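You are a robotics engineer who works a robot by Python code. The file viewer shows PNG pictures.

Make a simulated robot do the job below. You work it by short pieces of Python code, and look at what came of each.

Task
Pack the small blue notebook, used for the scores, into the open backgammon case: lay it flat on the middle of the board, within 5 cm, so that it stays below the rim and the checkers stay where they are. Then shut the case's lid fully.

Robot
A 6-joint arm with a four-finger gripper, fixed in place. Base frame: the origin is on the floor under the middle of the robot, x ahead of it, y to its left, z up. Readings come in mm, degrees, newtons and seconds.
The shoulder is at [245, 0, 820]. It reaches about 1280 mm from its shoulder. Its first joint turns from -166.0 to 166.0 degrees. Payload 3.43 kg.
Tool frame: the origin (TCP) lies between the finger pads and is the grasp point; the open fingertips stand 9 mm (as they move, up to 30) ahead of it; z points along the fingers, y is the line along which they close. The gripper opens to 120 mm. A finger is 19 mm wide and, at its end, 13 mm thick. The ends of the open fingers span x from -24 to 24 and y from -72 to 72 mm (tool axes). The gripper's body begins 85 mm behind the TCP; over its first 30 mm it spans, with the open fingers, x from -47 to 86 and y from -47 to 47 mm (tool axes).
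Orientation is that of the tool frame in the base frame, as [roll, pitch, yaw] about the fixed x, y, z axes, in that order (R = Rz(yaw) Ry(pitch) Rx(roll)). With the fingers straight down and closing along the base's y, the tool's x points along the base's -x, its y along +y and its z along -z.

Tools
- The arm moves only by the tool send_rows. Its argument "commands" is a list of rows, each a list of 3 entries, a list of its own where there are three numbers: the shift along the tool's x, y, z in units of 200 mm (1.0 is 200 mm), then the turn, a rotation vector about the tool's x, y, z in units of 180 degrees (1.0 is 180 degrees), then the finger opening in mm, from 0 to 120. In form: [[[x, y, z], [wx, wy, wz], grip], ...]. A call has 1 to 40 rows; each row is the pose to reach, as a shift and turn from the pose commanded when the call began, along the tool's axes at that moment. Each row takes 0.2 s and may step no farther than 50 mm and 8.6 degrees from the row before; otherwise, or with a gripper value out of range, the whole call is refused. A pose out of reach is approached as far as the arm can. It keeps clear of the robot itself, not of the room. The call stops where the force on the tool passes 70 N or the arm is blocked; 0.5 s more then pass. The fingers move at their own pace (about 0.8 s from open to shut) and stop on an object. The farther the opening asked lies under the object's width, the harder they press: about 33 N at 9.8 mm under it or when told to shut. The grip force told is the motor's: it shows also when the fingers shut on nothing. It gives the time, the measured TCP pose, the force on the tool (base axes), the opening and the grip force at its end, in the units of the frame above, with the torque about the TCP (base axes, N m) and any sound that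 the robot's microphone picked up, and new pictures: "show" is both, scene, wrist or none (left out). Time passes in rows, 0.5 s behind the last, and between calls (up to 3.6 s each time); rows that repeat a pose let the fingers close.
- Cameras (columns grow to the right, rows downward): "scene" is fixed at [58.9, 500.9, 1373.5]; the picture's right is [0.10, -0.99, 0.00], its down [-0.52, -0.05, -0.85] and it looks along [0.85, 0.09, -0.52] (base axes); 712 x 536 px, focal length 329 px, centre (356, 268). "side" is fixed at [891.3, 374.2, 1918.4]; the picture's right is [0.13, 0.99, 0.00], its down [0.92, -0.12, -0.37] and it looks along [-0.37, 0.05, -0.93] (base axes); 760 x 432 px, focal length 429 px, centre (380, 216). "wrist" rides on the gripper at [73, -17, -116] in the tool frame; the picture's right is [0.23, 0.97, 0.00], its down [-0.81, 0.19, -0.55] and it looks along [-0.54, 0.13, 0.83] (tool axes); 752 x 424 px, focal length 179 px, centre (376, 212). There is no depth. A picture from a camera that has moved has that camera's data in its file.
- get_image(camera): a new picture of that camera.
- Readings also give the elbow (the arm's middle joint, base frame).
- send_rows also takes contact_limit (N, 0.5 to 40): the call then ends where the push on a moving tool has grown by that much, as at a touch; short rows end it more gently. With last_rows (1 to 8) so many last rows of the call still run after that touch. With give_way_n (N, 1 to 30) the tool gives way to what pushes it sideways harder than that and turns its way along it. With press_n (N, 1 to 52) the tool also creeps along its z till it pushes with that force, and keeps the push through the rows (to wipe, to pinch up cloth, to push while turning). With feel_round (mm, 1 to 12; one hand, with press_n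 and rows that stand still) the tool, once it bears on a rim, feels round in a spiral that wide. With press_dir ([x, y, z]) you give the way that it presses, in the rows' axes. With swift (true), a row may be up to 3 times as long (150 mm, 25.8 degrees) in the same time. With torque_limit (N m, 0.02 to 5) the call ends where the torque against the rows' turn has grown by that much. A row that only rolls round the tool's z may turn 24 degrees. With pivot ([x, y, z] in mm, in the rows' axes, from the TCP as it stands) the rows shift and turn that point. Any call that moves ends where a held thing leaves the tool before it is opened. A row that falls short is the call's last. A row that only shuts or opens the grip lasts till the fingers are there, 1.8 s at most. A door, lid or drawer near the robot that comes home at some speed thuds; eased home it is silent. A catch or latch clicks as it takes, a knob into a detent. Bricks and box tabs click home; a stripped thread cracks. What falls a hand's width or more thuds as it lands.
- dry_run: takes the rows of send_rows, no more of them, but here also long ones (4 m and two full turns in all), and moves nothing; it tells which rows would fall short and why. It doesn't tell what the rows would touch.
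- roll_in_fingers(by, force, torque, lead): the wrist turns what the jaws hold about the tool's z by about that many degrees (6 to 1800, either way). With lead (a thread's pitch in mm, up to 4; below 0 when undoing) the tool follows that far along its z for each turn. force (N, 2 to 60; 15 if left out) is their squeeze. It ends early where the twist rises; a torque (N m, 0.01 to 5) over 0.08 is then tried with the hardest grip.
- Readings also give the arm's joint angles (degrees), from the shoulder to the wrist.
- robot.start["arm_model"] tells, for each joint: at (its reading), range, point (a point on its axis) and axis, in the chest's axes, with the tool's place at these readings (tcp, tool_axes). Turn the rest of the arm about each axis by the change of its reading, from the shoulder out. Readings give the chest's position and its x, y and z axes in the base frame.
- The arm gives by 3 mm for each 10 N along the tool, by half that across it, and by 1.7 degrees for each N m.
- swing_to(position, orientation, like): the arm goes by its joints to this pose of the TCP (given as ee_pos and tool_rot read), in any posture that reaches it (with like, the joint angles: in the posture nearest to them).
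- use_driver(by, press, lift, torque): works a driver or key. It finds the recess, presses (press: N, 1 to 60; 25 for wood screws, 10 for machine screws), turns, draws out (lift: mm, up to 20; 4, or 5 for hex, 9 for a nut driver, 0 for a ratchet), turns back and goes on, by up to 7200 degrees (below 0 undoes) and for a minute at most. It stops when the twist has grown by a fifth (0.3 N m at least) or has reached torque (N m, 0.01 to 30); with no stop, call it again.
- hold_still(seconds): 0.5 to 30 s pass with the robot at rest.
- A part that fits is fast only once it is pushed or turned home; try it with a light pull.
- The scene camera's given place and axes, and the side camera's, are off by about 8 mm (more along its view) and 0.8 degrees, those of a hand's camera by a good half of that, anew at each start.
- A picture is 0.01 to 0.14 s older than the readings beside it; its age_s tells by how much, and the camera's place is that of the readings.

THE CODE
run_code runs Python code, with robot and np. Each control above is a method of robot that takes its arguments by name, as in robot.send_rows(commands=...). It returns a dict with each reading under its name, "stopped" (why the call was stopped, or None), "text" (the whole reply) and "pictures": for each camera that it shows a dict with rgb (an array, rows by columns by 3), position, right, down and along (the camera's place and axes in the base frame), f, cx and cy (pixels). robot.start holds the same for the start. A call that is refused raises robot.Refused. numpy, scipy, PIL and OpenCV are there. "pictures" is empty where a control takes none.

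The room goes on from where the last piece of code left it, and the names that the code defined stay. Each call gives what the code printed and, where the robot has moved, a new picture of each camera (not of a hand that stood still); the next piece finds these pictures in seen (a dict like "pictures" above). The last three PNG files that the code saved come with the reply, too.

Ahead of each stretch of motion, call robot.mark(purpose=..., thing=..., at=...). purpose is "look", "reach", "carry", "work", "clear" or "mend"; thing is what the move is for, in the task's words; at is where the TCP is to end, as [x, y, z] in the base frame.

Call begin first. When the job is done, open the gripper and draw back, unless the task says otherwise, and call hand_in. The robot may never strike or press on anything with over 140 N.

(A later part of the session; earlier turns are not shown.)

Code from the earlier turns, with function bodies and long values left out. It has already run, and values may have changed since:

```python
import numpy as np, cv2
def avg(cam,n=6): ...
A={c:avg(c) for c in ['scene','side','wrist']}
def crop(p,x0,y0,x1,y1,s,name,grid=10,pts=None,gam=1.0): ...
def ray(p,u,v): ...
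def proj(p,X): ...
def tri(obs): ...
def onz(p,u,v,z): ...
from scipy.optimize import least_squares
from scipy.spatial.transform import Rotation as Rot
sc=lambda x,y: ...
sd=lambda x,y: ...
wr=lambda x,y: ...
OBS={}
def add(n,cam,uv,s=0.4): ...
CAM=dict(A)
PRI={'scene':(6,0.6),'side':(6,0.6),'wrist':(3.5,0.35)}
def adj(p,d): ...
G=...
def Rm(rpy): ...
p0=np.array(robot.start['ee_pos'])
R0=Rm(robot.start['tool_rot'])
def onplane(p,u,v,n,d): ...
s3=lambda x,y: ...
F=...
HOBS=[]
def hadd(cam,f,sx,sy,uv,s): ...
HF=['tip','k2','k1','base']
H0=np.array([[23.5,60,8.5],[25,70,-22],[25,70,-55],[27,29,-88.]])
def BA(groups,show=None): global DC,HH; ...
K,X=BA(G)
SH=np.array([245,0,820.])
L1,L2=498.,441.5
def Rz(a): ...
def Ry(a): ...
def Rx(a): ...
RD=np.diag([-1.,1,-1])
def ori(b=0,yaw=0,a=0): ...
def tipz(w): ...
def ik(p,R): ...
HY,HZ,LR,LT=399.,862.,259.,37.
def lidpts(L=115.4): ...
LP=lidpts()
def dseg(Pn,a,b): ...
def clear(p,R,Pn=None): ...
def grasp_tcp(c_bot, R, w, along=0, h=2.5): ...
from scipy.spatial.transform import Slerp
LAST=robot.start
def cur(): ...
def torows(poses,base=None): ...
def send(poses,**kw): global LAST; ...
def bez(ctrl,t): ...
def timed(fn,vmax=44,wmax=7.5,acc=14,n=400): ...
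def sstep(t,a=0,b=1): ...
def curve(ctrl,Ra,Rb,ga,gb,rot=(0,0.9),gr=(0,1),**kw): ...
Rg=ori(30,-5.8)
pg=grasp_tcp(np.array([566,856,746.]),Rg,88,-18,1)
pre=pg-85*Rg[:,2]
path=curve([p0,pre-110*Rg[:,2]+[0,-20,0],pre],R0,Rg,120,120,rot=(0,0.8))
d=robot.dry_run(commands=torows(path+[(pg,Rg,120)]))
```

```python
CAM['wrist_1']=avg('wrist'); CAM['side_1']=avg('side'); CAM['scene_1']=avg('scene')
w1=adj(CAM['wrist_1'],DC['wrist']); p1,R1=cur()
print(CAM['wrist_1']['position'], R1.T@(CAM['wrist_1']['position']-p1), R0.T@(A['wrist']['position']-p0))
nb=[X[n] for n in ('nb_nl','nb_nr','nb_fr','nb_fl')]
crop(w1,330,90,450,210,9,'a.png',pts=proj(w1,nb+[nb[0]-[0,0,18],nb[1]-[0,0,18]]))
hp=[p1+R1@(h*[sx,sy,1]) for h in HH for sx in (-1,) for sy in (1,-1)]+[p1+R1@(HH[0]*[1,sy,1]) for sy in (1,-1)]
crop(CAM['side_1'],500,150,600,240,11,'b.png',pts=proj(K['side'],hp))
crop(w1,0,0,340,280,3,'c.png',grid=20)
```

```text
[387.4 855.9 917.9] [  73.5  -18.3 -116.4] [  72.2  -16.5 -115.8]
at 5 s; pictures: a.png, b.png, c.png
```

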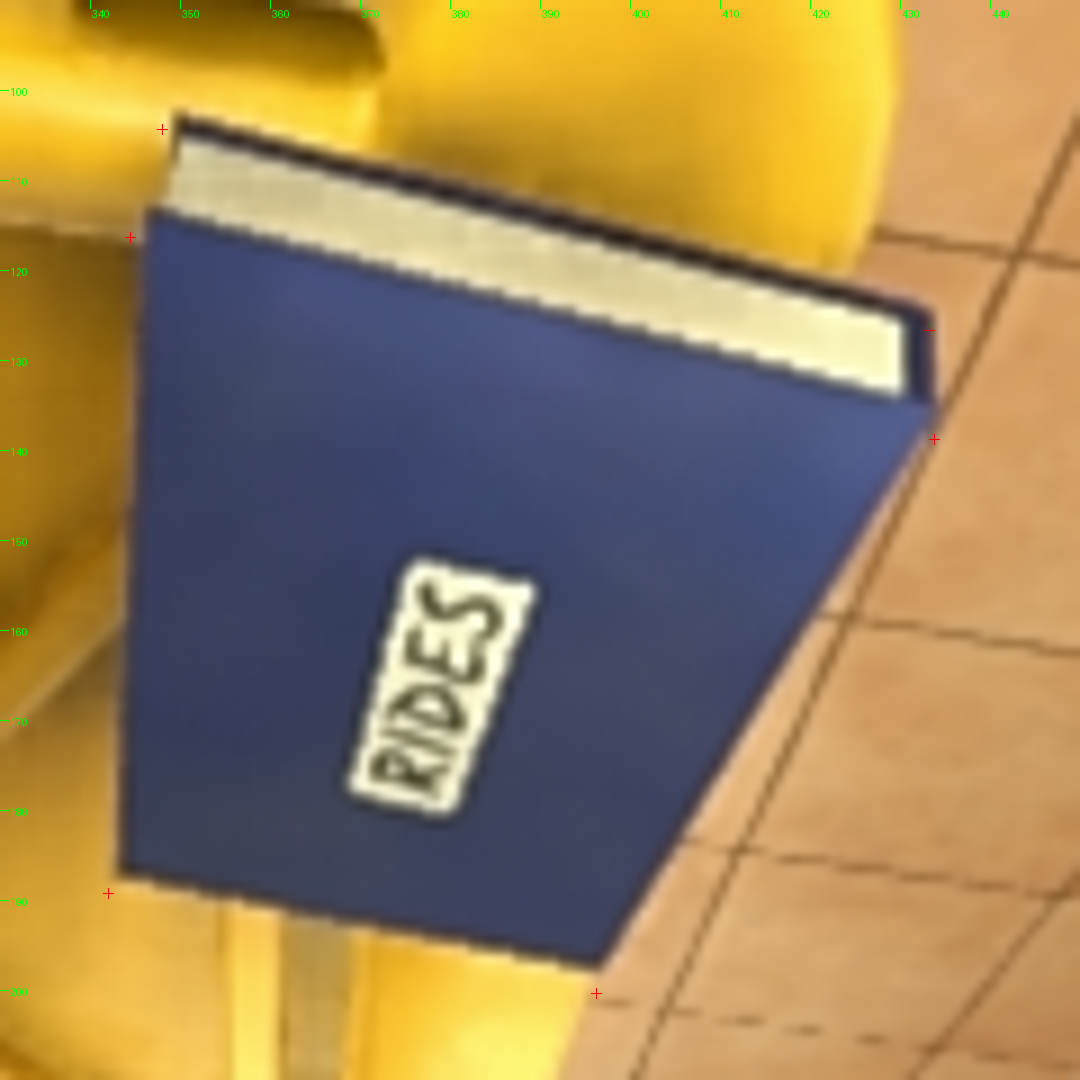

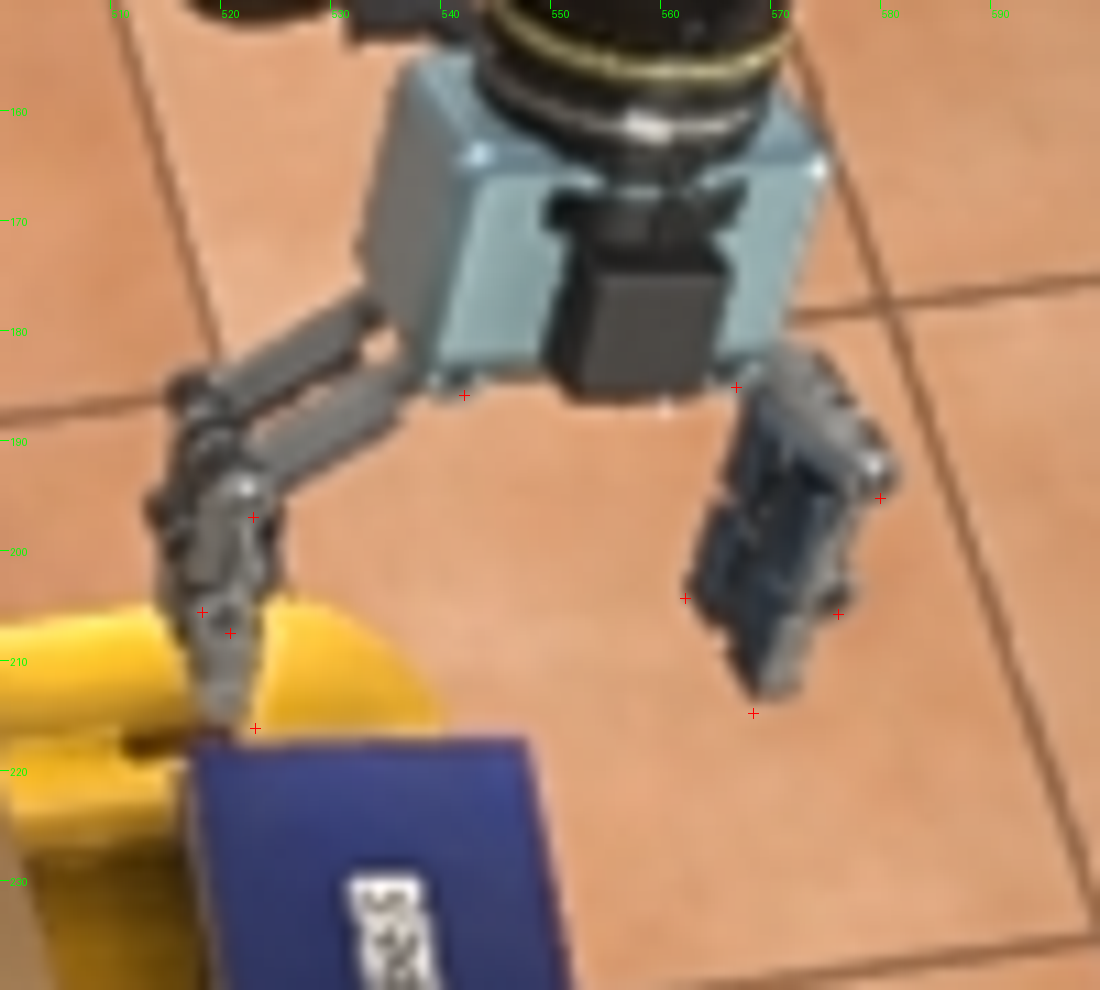

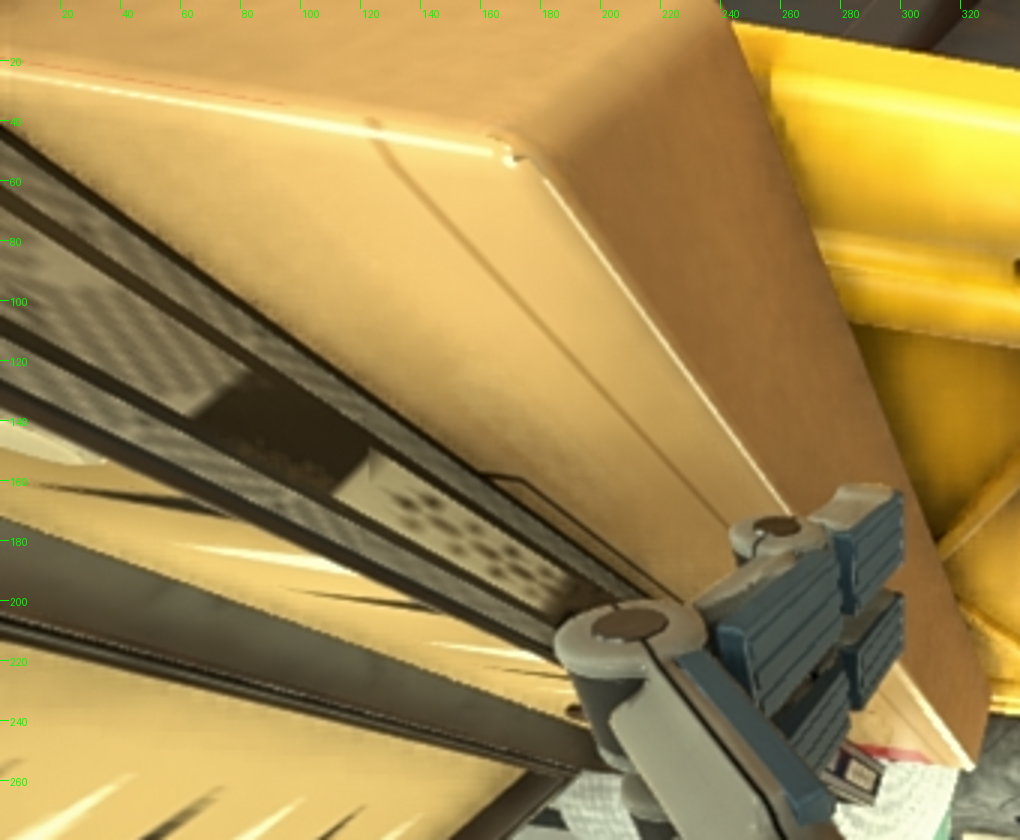

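```python
w9=lambda x,y:(330+x/9,90+y/9)
for n,uv in [('nb_nr',(144,222)),('nb_nl',(937,416)),('nb_fr',(116,875)),('nb_fl',(602,971))]: add(n,'wrist_1',w9(*uv),0.7)
add('nbb_nr','wrist_1',w9(174,110),0.7); add('nbb_nl','wrist_1',w9(934,305),0.7)
add('nbb_nr','scene',(236.2,394.7),0.6); add('nbb_nl','scene',(200.3,388.7),0.6)
for n,a,b,c in [('lab0',(408,556),(381,357),(462,520)),('lab1',(540,584),(459,353),(383,505)),('lab2',(452,819),(495,567),(522,303)),('lab3',(346,796),(414,570),(593,318))]:
    add(n,'wrist_1',w9(*a),0.7); add(n,'side',(500+b[0]/12,200+b[1]/12),0.6); add(n,'scene',(190+c[0]/12,330+c[1]/12),0.6)
G2=G[:-1]+[(['nb_nl','nb_nr','nb_fl','nb_fr','lab0','lab1','lab2','lab3'],0.7)]
K,X=BA(G2)
w1=K['wrist_1']
nb=np.array([X[n] for n in ('nb_nl','nb_nr','nb_fr','nb_fl')]); print(nb.mean(0), np.linalg.norm(nb-np.roll(nb,1,0),axis=1))
d=nb[2]+nb[3]-nb[0]-nb[1]; print('yaw',np.degrees(np.arctan2(d[1],d[0])))
# same, expressed through the wrist camera's own frame
B0=np.c_[A['wrist']['right'],A['wrist']['down'],A['wrist']['along']];c1=CAM['wrist_1'];B1=np.c_[c1['right'],c1['down'],c1['along']]
R1c=B1@B0.T@R0; p1c=c1['position']+B1@B0.T@(p0-A['wrist']['position']); print(p1c,p1,Rot.from_matrix(R1c).as_euler('xyz',degrees=True))
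```

```text
[[-6.35, 5.04, 3.04, -0.78, 0.22, 0.49], [-2.18, -3.7, 2.3, -0.37, -0.21, 0.4], [-0.81, -4.14, -1.02, -0.22, -0.25, 0.25]] rms 0.48871629966001207 max 4.1753689752940915
[[ 23.2  60.2   8.9]
 [ 24.4  72.2 -21.4]
 [ 24.3  73.1 -55.2]
 [ 24.6  31.  -88.2]]
W10 [515.3 617.4 833. ] [1.4 0.9 1.7]
W14 [516.5 474.5 833.1] [1.3 1.  1.7]
D0 [809.8 474.8 832.9] [2.  1.4 1.7]
D4 [809.7 618.2 832.9] [2.1 1.4 1.7]
nb_nl [507.1 907.1 759.8] [1.6 0.9 1.8]
nb_nr [498.2 818.5 760. ] [1.4 0.7 1.7]
nb_fr [624.5 805.9 759.8] [2.  1.  1.7]
nb_fl [633.8 893.9 759.7] [2.3 1.  1.7]
c_nl [405.9 656.5 859.4] [1.5 1.  2. ]
c_nr [406.2 399.  859.4] [1.4 1.2 2. ]
c_fr [920.3 397.9 859.5] [2.4 1.9 2. ]
l_ni [ 404.6  285.9 1095.3] [1.3 1.3 1.5]
l_no [ 404.7  253.2 1081.8] [1.4 1.4 1.7]
l_fi [ 918.9  288.7 1095.3] [2.6 2.  1.6]
l_fo [ 918.8  253.8 1082. ] [2.6 2.3 1.8]
c_fl [920.6 657.4 859.4] [2.5 1.9 2. ]
B0 [581.2 646.7 826.9] [1.6 1.  1.8]
B1 [617.4 647.2 826.8] [1.7 1.  1.8]
B2 [674.3 646.2 826.9] [1.8 1.2 1.8]
B3 [710.  646.9 826.9] [1.9 1.2 1.8]
nbb_nr [497.3 818.6 742.8] [1.9 0.8 2.8]
nbb_nl [507.5 907.5 740.5] [4.2 2.2 5.8]
lab0 [539.5 850.4 759.9] [1.8 0.8 1.7]
lab1 [541.3 867.8 759.9] [1.8 0.8 1.7]
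lab2 [593.9 862.2 759.9] [2.  0.9 1.7]
lab3 [591.6 845.  759.9] [2.  0.9 1.7]
[565.9 856.3 759.8] [127.4  89.  126.9  88.5]
yaw -5.84247860328809
[508.8 859.5 853.5] [510.5 861.3 853.9] [180.   29.9 173.9]
at 5 s; pictures: none, as the robot has not moved
```

```python
HZ=859.5; HY=398.5; LR=259.5; LP=lidpts(115.3)
pg=grasp_tcp(np.array([565.9,856.3,743.]),Rg,88,-17,0.3)
base=((p1+p1c)/2,R1c)
def send(poses,base=None,**kw):
    global LAST,CMD
    LAST=robot.send_rows(commands=torows(poses,base),**kw); print(LAST['text']); CMD=(poses[-1][0],poses[-1][1]); return LAST
path=curve([base[0],pg],base[1],Rg,120,110,vmax=22,acc=9)
path+=[(pg,Rg,78)]
print(pg,len(path),clear(pg,Rg))
robot.mark(purpose='reach',thing='small blue notebook',at=[float(v) for v in pg])
send(path,base);
```

```text
[553.8 857.5 774.6] 8 [ 53.   29.1  90.1 329.2]
clock: 6.9
ee_pos: [554.3, 858.0, 774.0]
tool_rot: [179.8, 30.0, 174.4]
contact_force: [0.1, 0.0, 0.6]
torque: [0.0, 0.07, 0.01]
opening: 90.2
grip_force: 33.1
joint angles: [-78.6, 48.6, 0.0, 111.0, -30.5, 86.7, 84.9]
elbow: [318.2, 367.6, 1148.4]
joints allow a turn about the tool's z of: [80.0, -250.0]
chest position: [255.2, 0.6, 816.5]
chest axes: [[0.9999, -0.0001, -0.0133], [0.0001, 1.0, -0.0001], [0.0133, 0.0001, 0.9999]]
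at 7 s; pictures: scene, wrist, side
```

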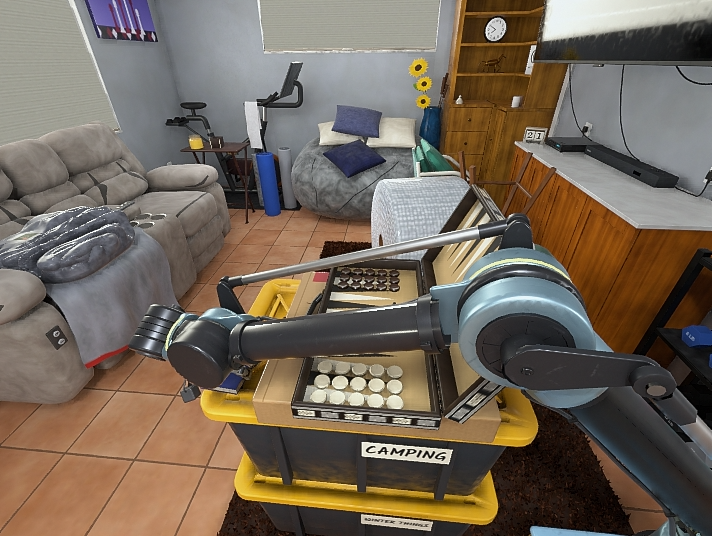

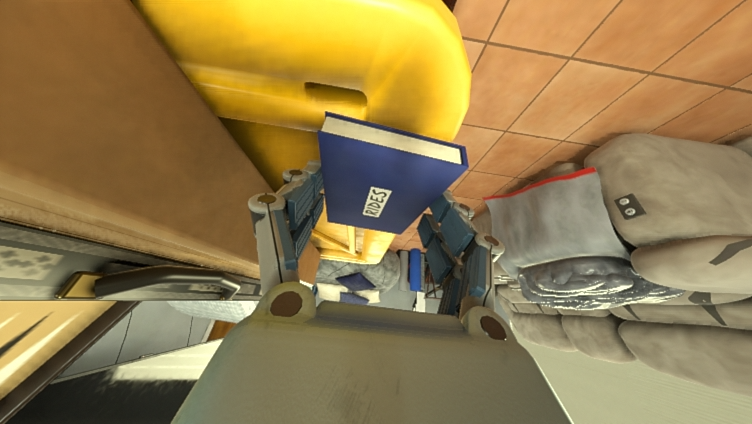

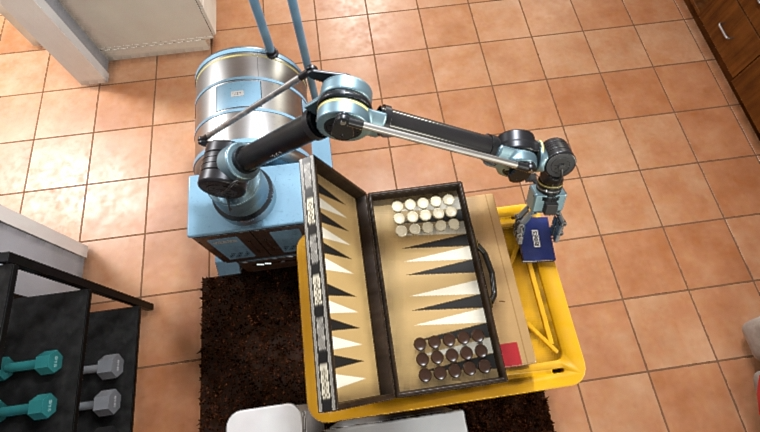

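```python
CAM['wrist_2']=avg('wrist',4); w2=adj(CAM['wrist_2'],DC['wrist']); p2,R2=cur()
NB=np.r_[nb,nb-[0,0,17]]
crop(w2,270,90,510,290,5,'a.png',pts=proj(w2,NB[:6]))
crop(w2,0,220,280,330,5,'b.png',pts=proj(w2,[[x,657,z] for x in (500,550,600,700,800) for z in (859.5,820)]))
def campose(c):
    B1=np.c_[c['right'],c['down'],c['along']]; T=Rot.from_matrix(B1@B0.T).as_matrix()
    return c['position']+T@(p0-A['wrist']['position']),T@R0
print(campose(CAM['wrist_2'])[0])
NBt=(NB-pg)@Rg   # notebook corners in tool frame
Rp=ori(30,-5.8); ctr=np.array([663,531,827.])
pp=ctr-Rp@NBt[4:].mean(0); print('place',pp,clear(pp,Rp))
above=pp+[0,0,22]
path=curve([pg,pg+[0,10,170],pg+[0,-60,230],above+[-40,50,130],above+[0,0,80],above],Rg,Rp,78,78,vmax=38,acc=10)
for q,Q,g in path:
    c=NBt@Q.T+q; print(q,clear(q,Q),'nb ymin %.0f zmin %.0f'%(c[:,1].min(),c[:,2].min()),'cam',q+Q@[86,-47,-85])
k=ik(p2,R2); s2=seen['scene']; s2=adj(s2,DC['scene'])
ax=(k['F']-k['E'])/L2; dn=np.cross(ax,np.cross(ax,[0,0,1.])); dn/=np.linalg.norm(dn)
E=np.array(LAST['elbow'])
crop(s2,120,200,700,480,2,'c.png',grid=50,pts=proj(s2,[E+ax*t+dn*r for t in (0,100,200,300,400) for r in (0,35)]))
```

```text
[552.6 857.4 774.3]
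place [650.9 532.2 858.8] [175.8 213.5  39.8  77.2]
[553.8 857.8 779.5] [ 53.1  29.1  90.  331. ] nb ymin 806 zmin 748 cam [432.7 822.8 810.1]
[553.9 858.2 793.9] [ 53.6  29.2  90.1 336.4] nb ymin 807 zmin 762 cam [432.7 823.3 824.5]
[553.9 857.8 818. ] [ 54.2  29.6  90.5 345.3] nb ymin 806 zmin 786 cam [432.8 822.8 848.6]
[554.4 853.6 851.4] [ 55.8  31.4  92.  355.8] nb ymin 802 zmin 820 cam [433.3 818.7 882. ]
[555.9 842.5 886.9] [ 60.2  36.8  96.1 361. ] nb ymin 791 zmin 855 cam [434.8 807.6 917.5]
[559.1 823.1 918.5] [ 68.4  48.9 104.4 357.2] nb ymin 771 zmin 887 cam [438.  788.2 949.1]
[564.4 796.2 943.6] [ 79.3  69.2 114.5 344. ] nb ymin 745 zmin 912 cam [443.3 761.2 974.3]
[571.4 764.3 961.6] [ 94.8  95.3 123.7 323.4] nb ymin 713 zmin 930 cam [450.3 729.4 992.2]
[579.9 729.9 973.1] [113.  123.8 129.9 297.4] nb ymin 678 zmin 941 cam [ 458.8  695.  1003.7]
[589.6 694.4 979.2] [131.9 151.1 132.2 268.7] nb ymin 643 zmin 947 cam [ 468.4  659.4 1009.8]
[600.2 658.7 980.3] [150.2 175.4 130.2 237.5] nb ymin 607 zmin 948 cam [ 479.1  623.7 1010.9]
[611.8 623.4 976.3] [167.  197.8 123.5 205.4] nb ymin 572 zmin 944 cam [ 490.6  588.5 1006.9]
[624.  589.7 966.3] [181.1 217.  112.  172.3] nb ymin 538 zmin 934 cam [502.9 554.7 996.9]
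[636.5 559.7 948.2] [190.6 230.3  95.2 138.6] nb ymin 508 zmin 916 cam [515.3 524.8 978.8]
[646.  540.3 922.7] [192.4 233.4  75.5 110.7] nb ymin 489 zmin 891 cam [524.8 505.4 953.3]
[650.  533.6 900. ] [188.6 229.   61.   96.2] nb ymin 482 zmin 868 cam [528.8 498.6 930.6]
[650.9 532.3 885.6] [184.7 224.3  53.   88.3] nb ymin 481 zmin 854 cam [529.7 497.3 916.2]
[650.9 532.2 880.8] [183.2 222.5  50.5  86. ] nb ymin 481 zmin 849 cam [529.8 497.2 911.4]
at 7 s; pictures: a.png, b.png, c.png
```

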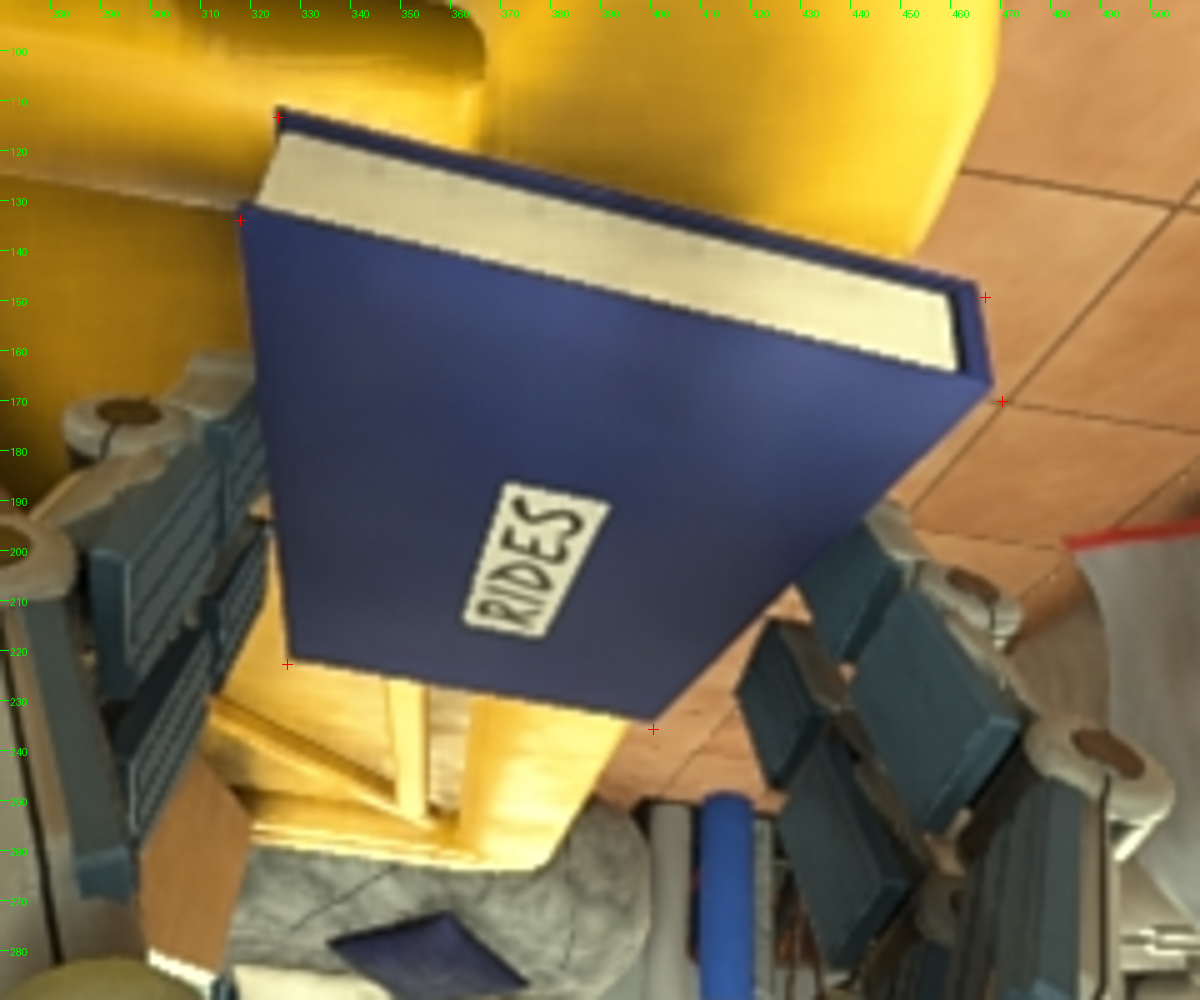

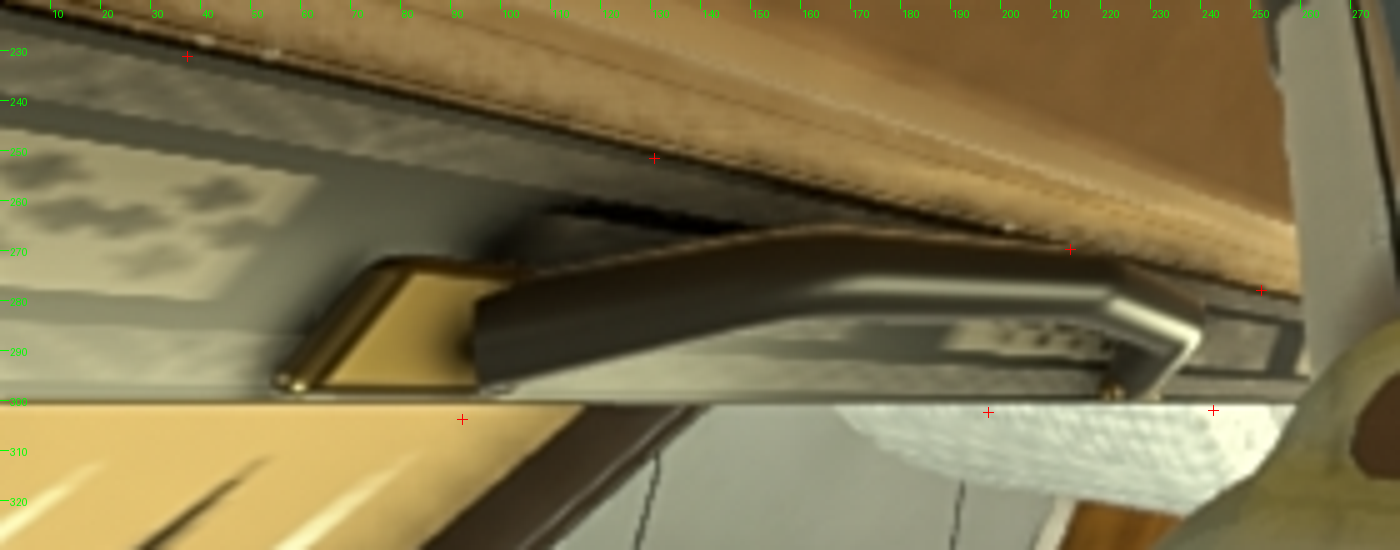

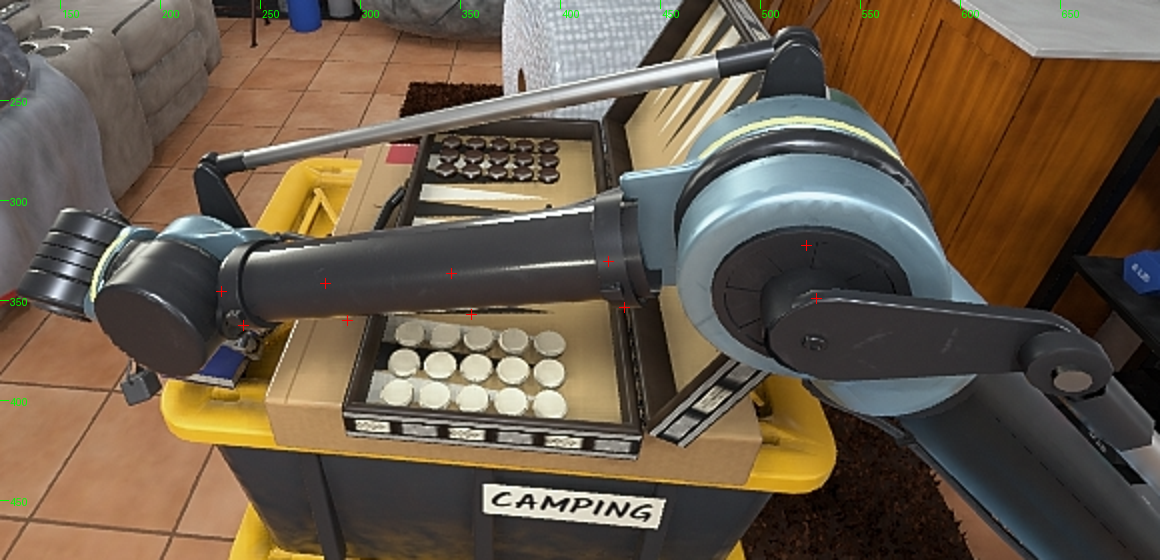

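```python
d=robot.dry_run(commands=torows(path+[(pp,Rp,78)],CMD)); print(d['text'])
if 'every row is in reach' in d['text']:
    robot.mark(purpose='carry',thing='small blue notebook',at=[float(v) for v in pp])
    send(path,CMD)
    CAM['wrist_3']=avg('wrist',4); w3=adj(CAM['wrist_3'],DC['wrist']); p3,R3=campose(CAM['wrist_3']); print(p3)
    crop(w3,270,90,510,290,5,'a.png',pts=proj(w2,NB[:6]))
    crop(w3,0,0,752,424,2,'b.png',grid=50,pts=proj(w3,[X[n] for n in X if n[0] in 'DB' or n in ('W10','W11','W12','W13','W14','c_fl','c_fr')]))
```

```text
every row is in reach
clock: 11.0
ee_pos: [653.1, 533.6, 881.7]
tool_rot: [179.8, 30.0, 174.4]
contact_force: [-0.1, 0.2, -1.6]
torque: [-0.01, 0.02, -0.01]
opening: 90.2
grip_force: 32.5
joint angles: [-63.4, 13.6, 0.0, 117.7, -28.9, 79.1, 71.6]
elbow: [298.3, 105.8, 1303.6]
joints allow a turn about the tool's z of: [100.0, -240.0]
chest position: [255.2, 0.6, 816.4]
chest axes: [[0.9999, -0.0001, -0.0133], [0.0001, 1.0, -0.0001], [0.0133, 0.0001, 0.9999]]
[652.2 532.9 879.7]
at 11 s; pictures: scene, wrist, side, a.png, b.png
```

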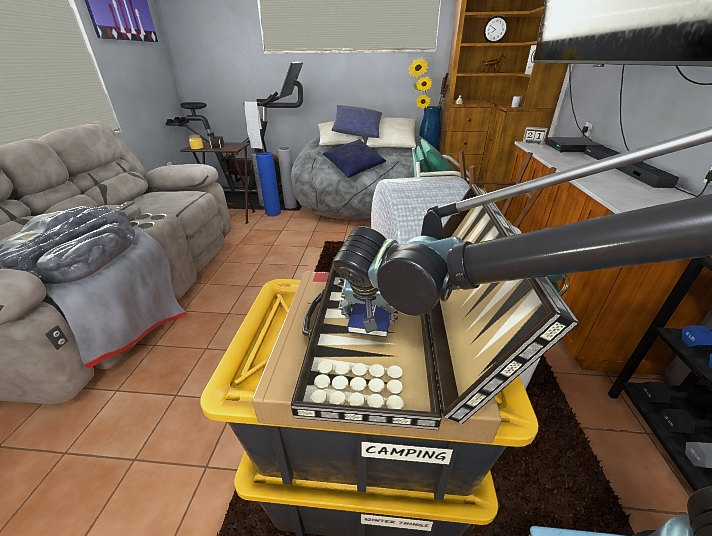

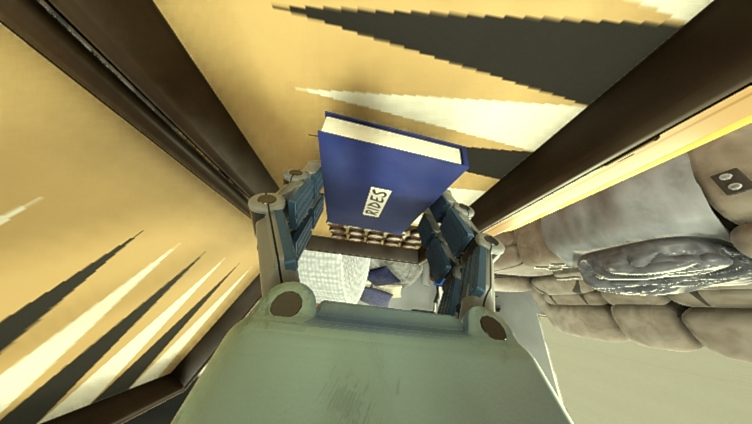

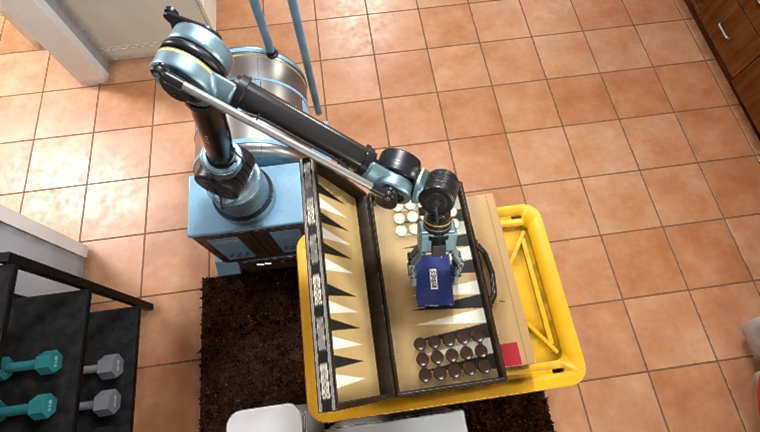

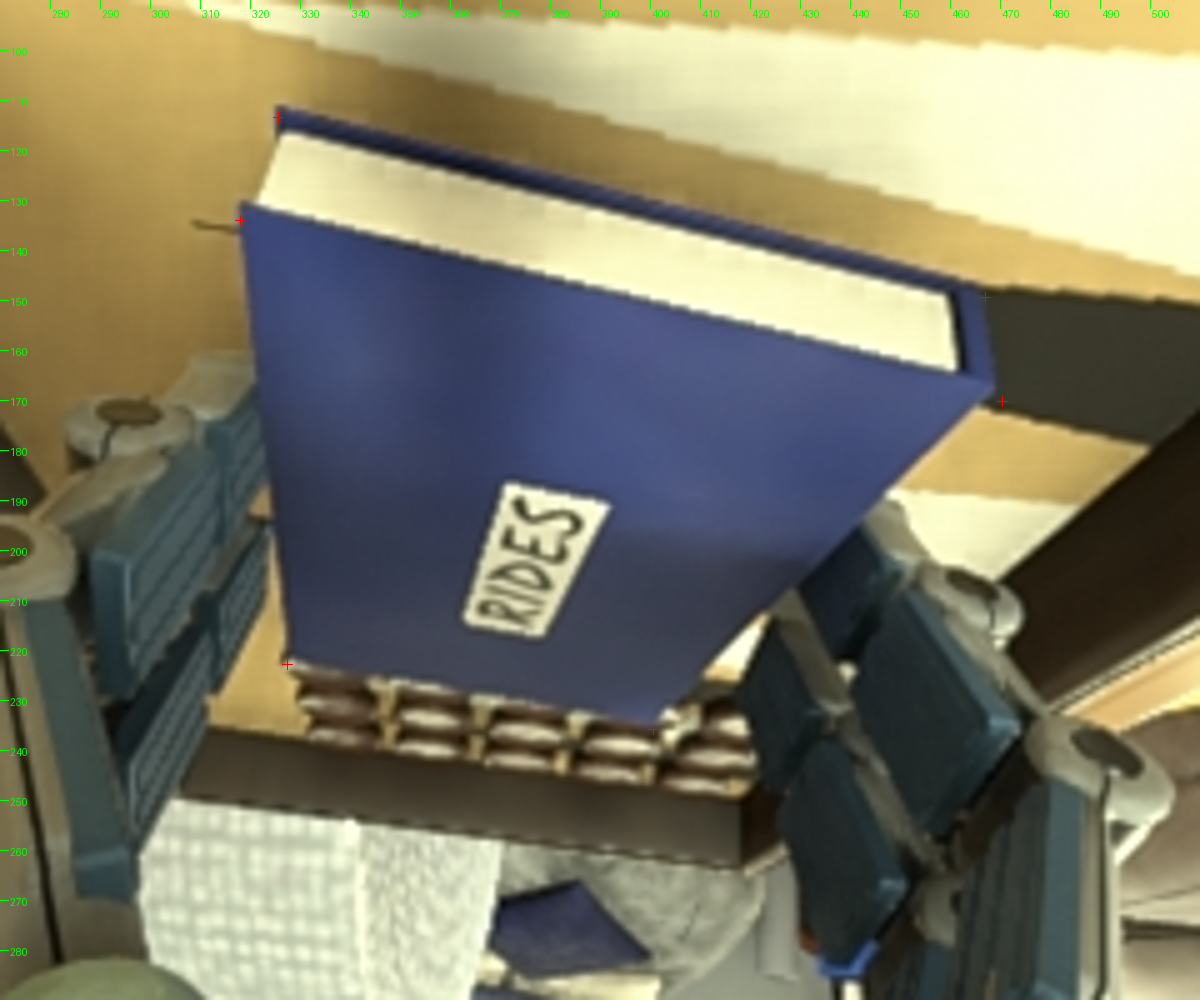

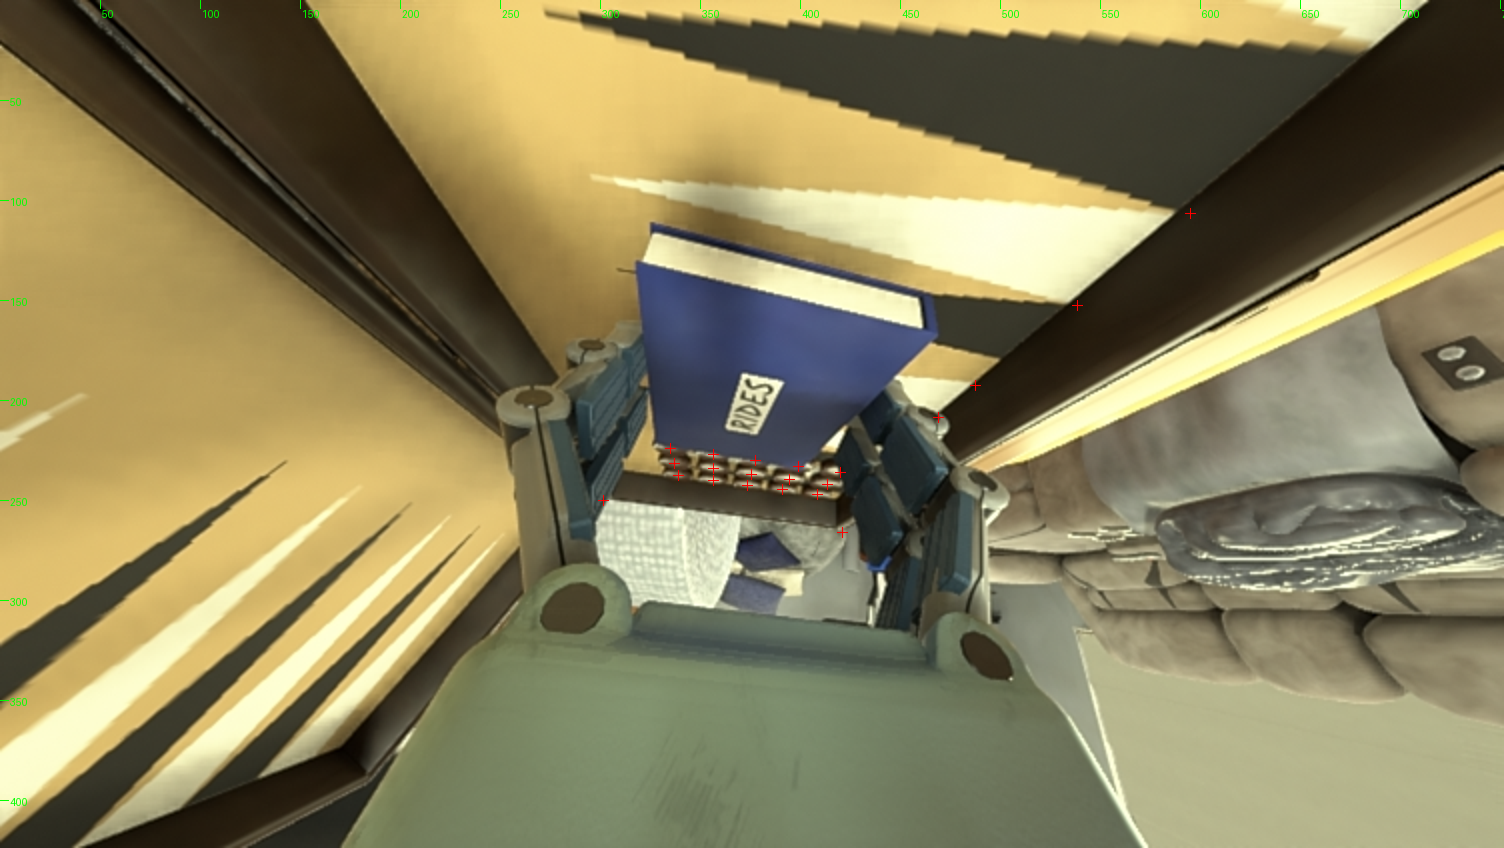

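```python
path=[(above-[0,0,dz],Rp,78) for dz in (4,9,14,17.5,20,21.5,23,24,25)]
send(path,CMD,contact_limit=3); print(LAST['stopped'])
```

```text
clock: 13.7
ee_pos: [652.7, 534.3, 859.3]
tool_rot: [179.7, 30.1, 174.5]
contact_force: [-0.5, 0.2, 0.4]
torque: [-0.06, -0.09, 0.03]
opening: 90.2
grip_force: 32.8
joint angles: [-63.5, 14.9, 0.0, 120.7, -29.0, 79.1, 71.7]
elbow: [301.5, 116.3, 1299.1]
joints allow a turn about the tool's z of: [100.0, -240.0]
chest position: [255.1, 0.5, 816.5]
chest axes: [[0.9999, -0.0001, -0.0132], [0.0001, 1.0, 0.0], [0.0132, 0.0, 0.9999]]
stopped in row 9: the force on the tool changed by as much as was asked; the commanded pose now lies on the row's line, as far along as the tool got
stopped in row 9: the force on the tool changed by as much as was asked; the commanded pose now lies on the row's line, as far along as the tool got
at 14 s; pictures: scene, wrist, side
```

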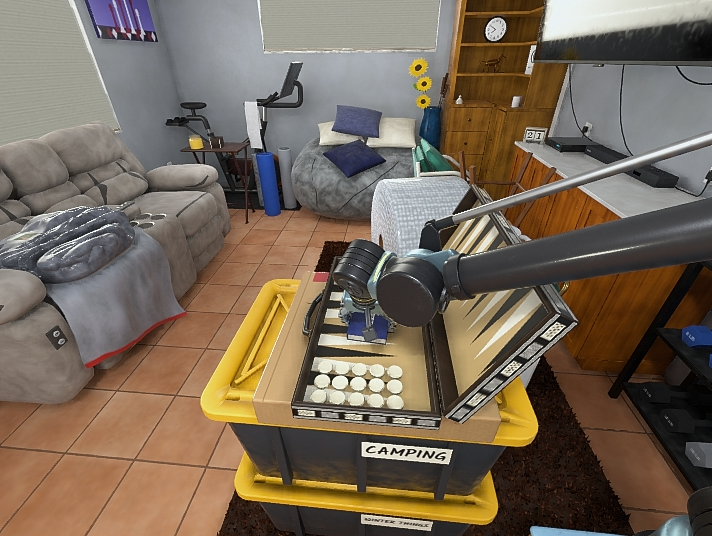

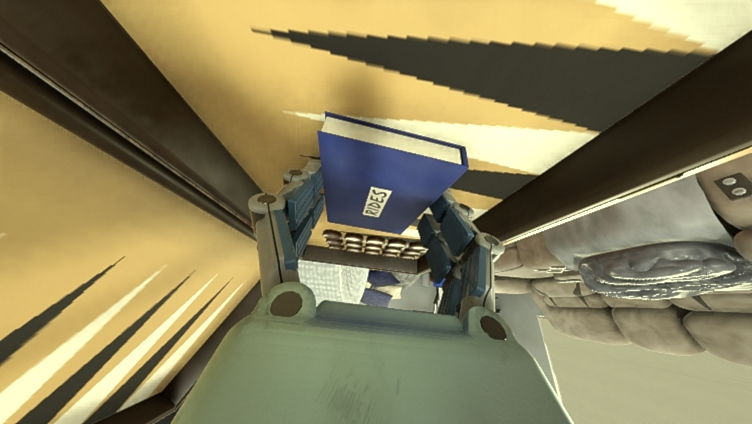

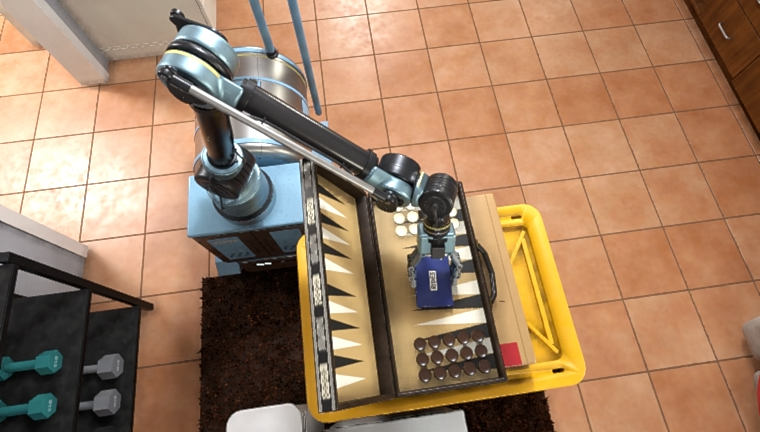

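```python
CAM['wrist_4']=avg('wrist',3); p4,R4=campose(CAM['wrist_4']); print(p4,cur()[0])
for a,b in zip([(480,345),(840,270),(1110,290),(1185,335),(1140,385)],[(533,318),(575,362),(611,462),(621,560),(605,610)]):
    print('handle',*tri([(w2,(a[0]/5,220+a[1]/5)),(K['side'],sd(*b))]))
# refit with the close views
w5=lambda x,y:(270+x/5,90+y/5)
add('B0','wrist_3',(1177/2,210/2),1.2); add('B1','wrist_3',(1067/2,303/2),1.0); add('B2','wrist_3',w5(1088,505),1.0)
for n,uv in [('nb_nr',(239,215)),('nb_nl',(994,388)),('nb_fr',(289,657)),('nb_fl',(650,722))]: add(n,'wrist_2',w5(*uv),1.5)
K,X=BA(G2)
w2=K['wrist_2']
for u in (100,600,1000): print('rim',onplane(w2,u/5,220+404/5,[0,1,0],648))
```

```text
[650.5 531.7 859. ] [652.7 534.3 859.3]
handle [586.  663.6 849. ] [array([-7.2, -0.3]), array([0.9, 0.7])]
handle [607.8 684.6 833.1] [array([-4.4, -0.7]), array([0.9, 0.6])]
handle [661.8 692.9 829.2] [array([-3.4, -0.9]), array([1.2, 0.5])]
handle [713.1 683.9 836.6] [array([-2.4, -0.7]), array([1.2, 0.4])]
handle [738.  664.8 851.3] [array([-1.2, -0.3]), array([0.6, 0.2])]
[[-6.99, 4.8, 2.63, -0.84, 0.37, 0.53], [-3.14, -3.76, 0.17, -0.43, -0.22, 0.56], [-0.54, -4.0, -1.36, -0.15, -0.37, 0.34]] rms 0.5023547416446134 max 3.9977179889756798
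[[ 23.3  60.3   9. ]
 [ 24.4  72.4 -21.4]
 [ 24.3  73.4 -55.3]
 [ 24.7  31.  -88.4]]
W10 [516.3 616.8 831. ] [1.2 0.9 1.4]
W14 [517.2 473.4 831.2] [1.2 0.8 1.4]
D0 [811.2 472.9 830.9] [1.6 1.  1.4]
D4 [811.5 616.8 830.9] [1.6 1.2 1.4]
nb_nl [508.5 907.6 757.5] [1.4 0.8 1.4]
nb_nr [499.2 818.  758. ] [1.3 0.6 1.3]
nb_fr [626.3 805.2 757.8] [1.6 0.8 1.3]
nb_fl [636.  893.7 757.6] [1.8 0.9 1.3]
c_nl [406.6 656.2 857.6] [1.4 1.  1.7]
c_nr [406.3 398.  857.6] [1.4 1.  1.7]
c_fr [921.9 395.5 857.7] [2.  1.4 1.8]
l_ni [ 404.5  284.7 1094.7] [1.3 1.1 1.5]
l_no [ 404.4  252.  1081.3] [1.4 1.1 1.6]
l_fi [ 920.   286.3 1094.6] [2.2 1.6 1.5]
l_fo [ 919.9  251.3 1081.5] [2.2 1.8 1.8]
c_fl [922.9 655.9 857.7] [1.9 1.7 1.8]
B0 [582.4 645.8 824.4] [1.  0.8 1.2]
B1 [619.1 646.1 824.3] [1.1 0.8 1.2]
B2 [675.4 645.8 824.3] [1.3 1.  1.2]
B3 [711.7 646.  824.3] [1.4 1.1 1.2]
nbb_nr [498.  818.3 741. ] [1.9 0.7 2.6]
nbb_nl [510.3 908.8 736.3] [3.9 2.1 5.4]
lab0 [541.2 850.2 757.8] [1.5 0.8 1.3]
lab1 [543.1 867.8 757.8] [1.5 0.8 1.3]
lab2 [595.9 862.  757.8] [1.6 0.9 1.3]
lab3 [593.5 844.7 757.8] [1.7 0.9 1.3]
rim [571.8 648.  858.5]
rim [623.8 648.  858.5]
rim [713.5 648.  858.4]
at 14 s; pictures: none, as the robot has not moved
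```

```python
HY,HZ,LR,LT=396.5,858.,260.5,37.5; L0=115.1; LP=lidpts(L0)
BB=32; XL=685
def un(L): l=np.radians(L); return np.array([0,np.cos(l),np.sin(l)]),np.array([0,-np.sin(l),np.cos(l)])
def aof(L): return -12+(L0-L)*57/(L0-6) if L>6 else 45.
def cage(L,s,c1,c2,w=None,a=None):
    a=aof(L) if a is None else a
    u,n=un(L); ar=np.radians(a); f=np.array([0,-np.sin(ar),-np.cos(ar)]); y=np.array([0,np.cos(ar),-np.sin(ar)])
    Ci=np.array([XL,HY,HZ])+LR*u
    prof=np.array([-u*t for t in np.linspace(0,10,21)]+[n*t for t in np.linspace(0,LT,38)]+[n*LT-u*t for t in np.linspace(0,120,481)])
    m=prof@f<=max(s,0)+1e-6; hi=(prof[m]@y).max()+c1; lo=(prof[m]@y).min()-c2
    w=hi-lo if w is None else w
    e=24*np.sin(np.radians(BB))+tipz(w)*np.cos(np.radians(BB))
    return Ci+(hi-w/2)*y+(s-e)*f, ori(BB,0,a), w
def handpts(w):
    t=tipz(w); o=[]
    for sx in (-24,24):
        for sy in (-1,1):
            o+=[(sx,sy*w/2,t),(sx,sy*(w/2+13),t),(sx,sy*w/2,t-15),(sx,sy*w/2,t-30),(sx,sy*(w/2+22),t-30),(sx,sy*(w/2+23),t-64),(sx*2,sy*47,-85)]
    o+=[(100,y,z) for y in (-47,10) for z in (-95,-140)]
    return np.array(o,float)
def lidd(Pn,L):
    u,n=un(L); q=Pn-[0,HY,HZ]; a=q@u; b=q@n
    return np.hypot(np.maximum(np.maximum(a-LR,-a),0),np.maximum(np.maximum(b-LT,-b),0)).min()
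pl,Rl,wl=cage(L0,26,8,8); print(pl,wl)
u0,n0=un(L0)
pnow=np.array([pp[0],pp[1],858.8])
sl=Slerp([0,1],Rot.from_matrix([Rp,Rl]))
ctrl=[pnow,pnow+[0,0,160],np.array([660,480,1130.]),np.array([680,330,1260.]),pl+150*u0+[0,8,0],pl+70*u0,pl]
def fn(t): return bez(ctrl,t),sl(sstep(t,0.1,0.8)).as_matrix(),108+(wl-108)*sstep(t,0.15,0.85)
reach=timed(fn,vmax=34,acc=7)
for q,Q,g in reach: print(q,round(g),clear(q,Q),'hand-lid %.0f'%lidd(handpts(g)@Q.T+q,L0))
arc=[cage(L,np.interp(L,[6,60,L0],[20,25,26]),2,2) for L in np.linspace(L0,6,12)]
for (q,Q,g),L in zip(arc,np.linspace(L0,6,12)): k=ik(q,Q); print(round(L),q,round(g),'j',round(k['j2']),round(k['j4']),round(k['j6']),clear(q,Q,lidpts(L)))
print(robot.dry_run(commands=torows(reach+arc+[cage(0,-8,2,2,w=76)],(pnow,Rp)))['text'])
```

```text
[ 685.   267.  1100.8] 54.79061184733298
[650.9 532.2 862. ] 108 [175.4 214.   42.3  80.2] hand-lid 63
[651.  532.  871.6] 108 [178.7 218.1  46.9  83.7] hand-lid 64
[651.1 531.4 887.6] 108 [184.1 224.7  54.7  90.4] hand-lid 69
[651.4 529.6 910. ] 108 [191.4 233.7  66.   98. ] hand-lid 73
[652.  525.6 938.5] 108 [200.4 245.1  81.1 107.6] hand-lid 81
[653.1 518.5 970.2] 108 [210.4 258.1  98.8 114. ] hand-lid 88
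[ 654.5  508.5 1001.1] 108 [220.6 271.7 116.8 122.5] hand-lid 92
[ 656.3  495.8 1030.9] 107 [231.  286.1 135.1 132.8] hand-lid 94
[ 658.4  480.3 1059.5] 105 [241.5 301.  153.6 144.7] hand-lid 92
[ 660.8  462.2 1086.4] 103 [252.  316.3 172.4 158.1] hand-lid 88
[ 663.4  441.8 1111.6] 99 [262.4 331.9 191.4 173. ] hand-lid 81
[ 666.1  419.2 1134.8] 95 [272.5 347.5 210.6 188.9] hand-lid 72
[ 668.9  394.5 1155.8] 91 [282.2 362.8 229.8 205.6] hand-lid 60
[ 671.9  367.7 1174. ] 85 [291.3 377.7 248.6 222.2] hand-lid 52
[ 675.   338.9 1188.6] 79 [299.9 391.6 266.3 235.7] hand-lid 55
[ 678.2  308.  1198. ] 72 [307.7 404.2 281.6 243.8] hand-lid 64
[ 681.3  275.9 1197.6] 64 [314.7 415.7 290.3 245.3] hand-lid 71
[ 683.9  252.1 1177.4] 56 [319.8 424.7 279.4 230.2] hand-lid 54
[ 684.8  250.1 1149. ] 55 [321.3 427.9 254.4 203.5] hand-lid 25
[ 685.   255.8 1127.3] 55 [321.2 428.2 232.8 181.1] hand-lid 5
[ 685.   261.7 1112.5] 55 [320.7 427.5 217.2 165.2] hand-lid 4
[ 685.   265.7 1103.7] 55 [320.2 426.7 207.9 155.6] hand-lid 4
[ 685.   267.  1100.8] 55 [320.  426.4 204.8 152.5] hand-lid 4
115 [ 685.   266.9 1101.4] 43 j -18 89 58 [320.1 426.4 205.4 153.1]
105 [ 685.   309.2 1118.7] 43 j -14 87 63 [346.1 421.2 200.9 153.3]
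95 [ 685.   353.9 1128.6] 42 j -9 87 68 [352.7 415.2 194.1 153.6]
85 [ 685.   399.4 1130.7] 42 j -3 88 74 [352.7 408.7 185.9 150.7]
75 [ 685.  444. 1125.] 44 j 3 89 79 [349.1 402.3 176.9 144.2]
66 [ 685.   486.6 1111.9] 47 j 9 90 85 [340.9 396.2 167.4 136.4]
56 [ 685.   526.2 1092.1] 50 j 15 92 90 [328.2 389.1 158.  127.8]
46 [ 685.   561.8 1066.3] 53 j 21 94 95 [311.7 374.2 148.7 118.7]
36 [ 685.   592.2 1035. ] 56 j 26 97 99 [292.3 351.3 139.6 109.6]
26 [685.  616.4 999.2] 59 j 32 100 104 [271.2 321.7 130.7 100.7]
16 [685.  633.7 960. ] 64 j 37 103 108 [249.5 287.6 122.1  92.1]
6 [685.  643.6 918.8] 68 j 41 107 111 [228.4 255.7 113.9  83.9]
every row is in reach
at 14 s; pictures: scene, wrist, side
```

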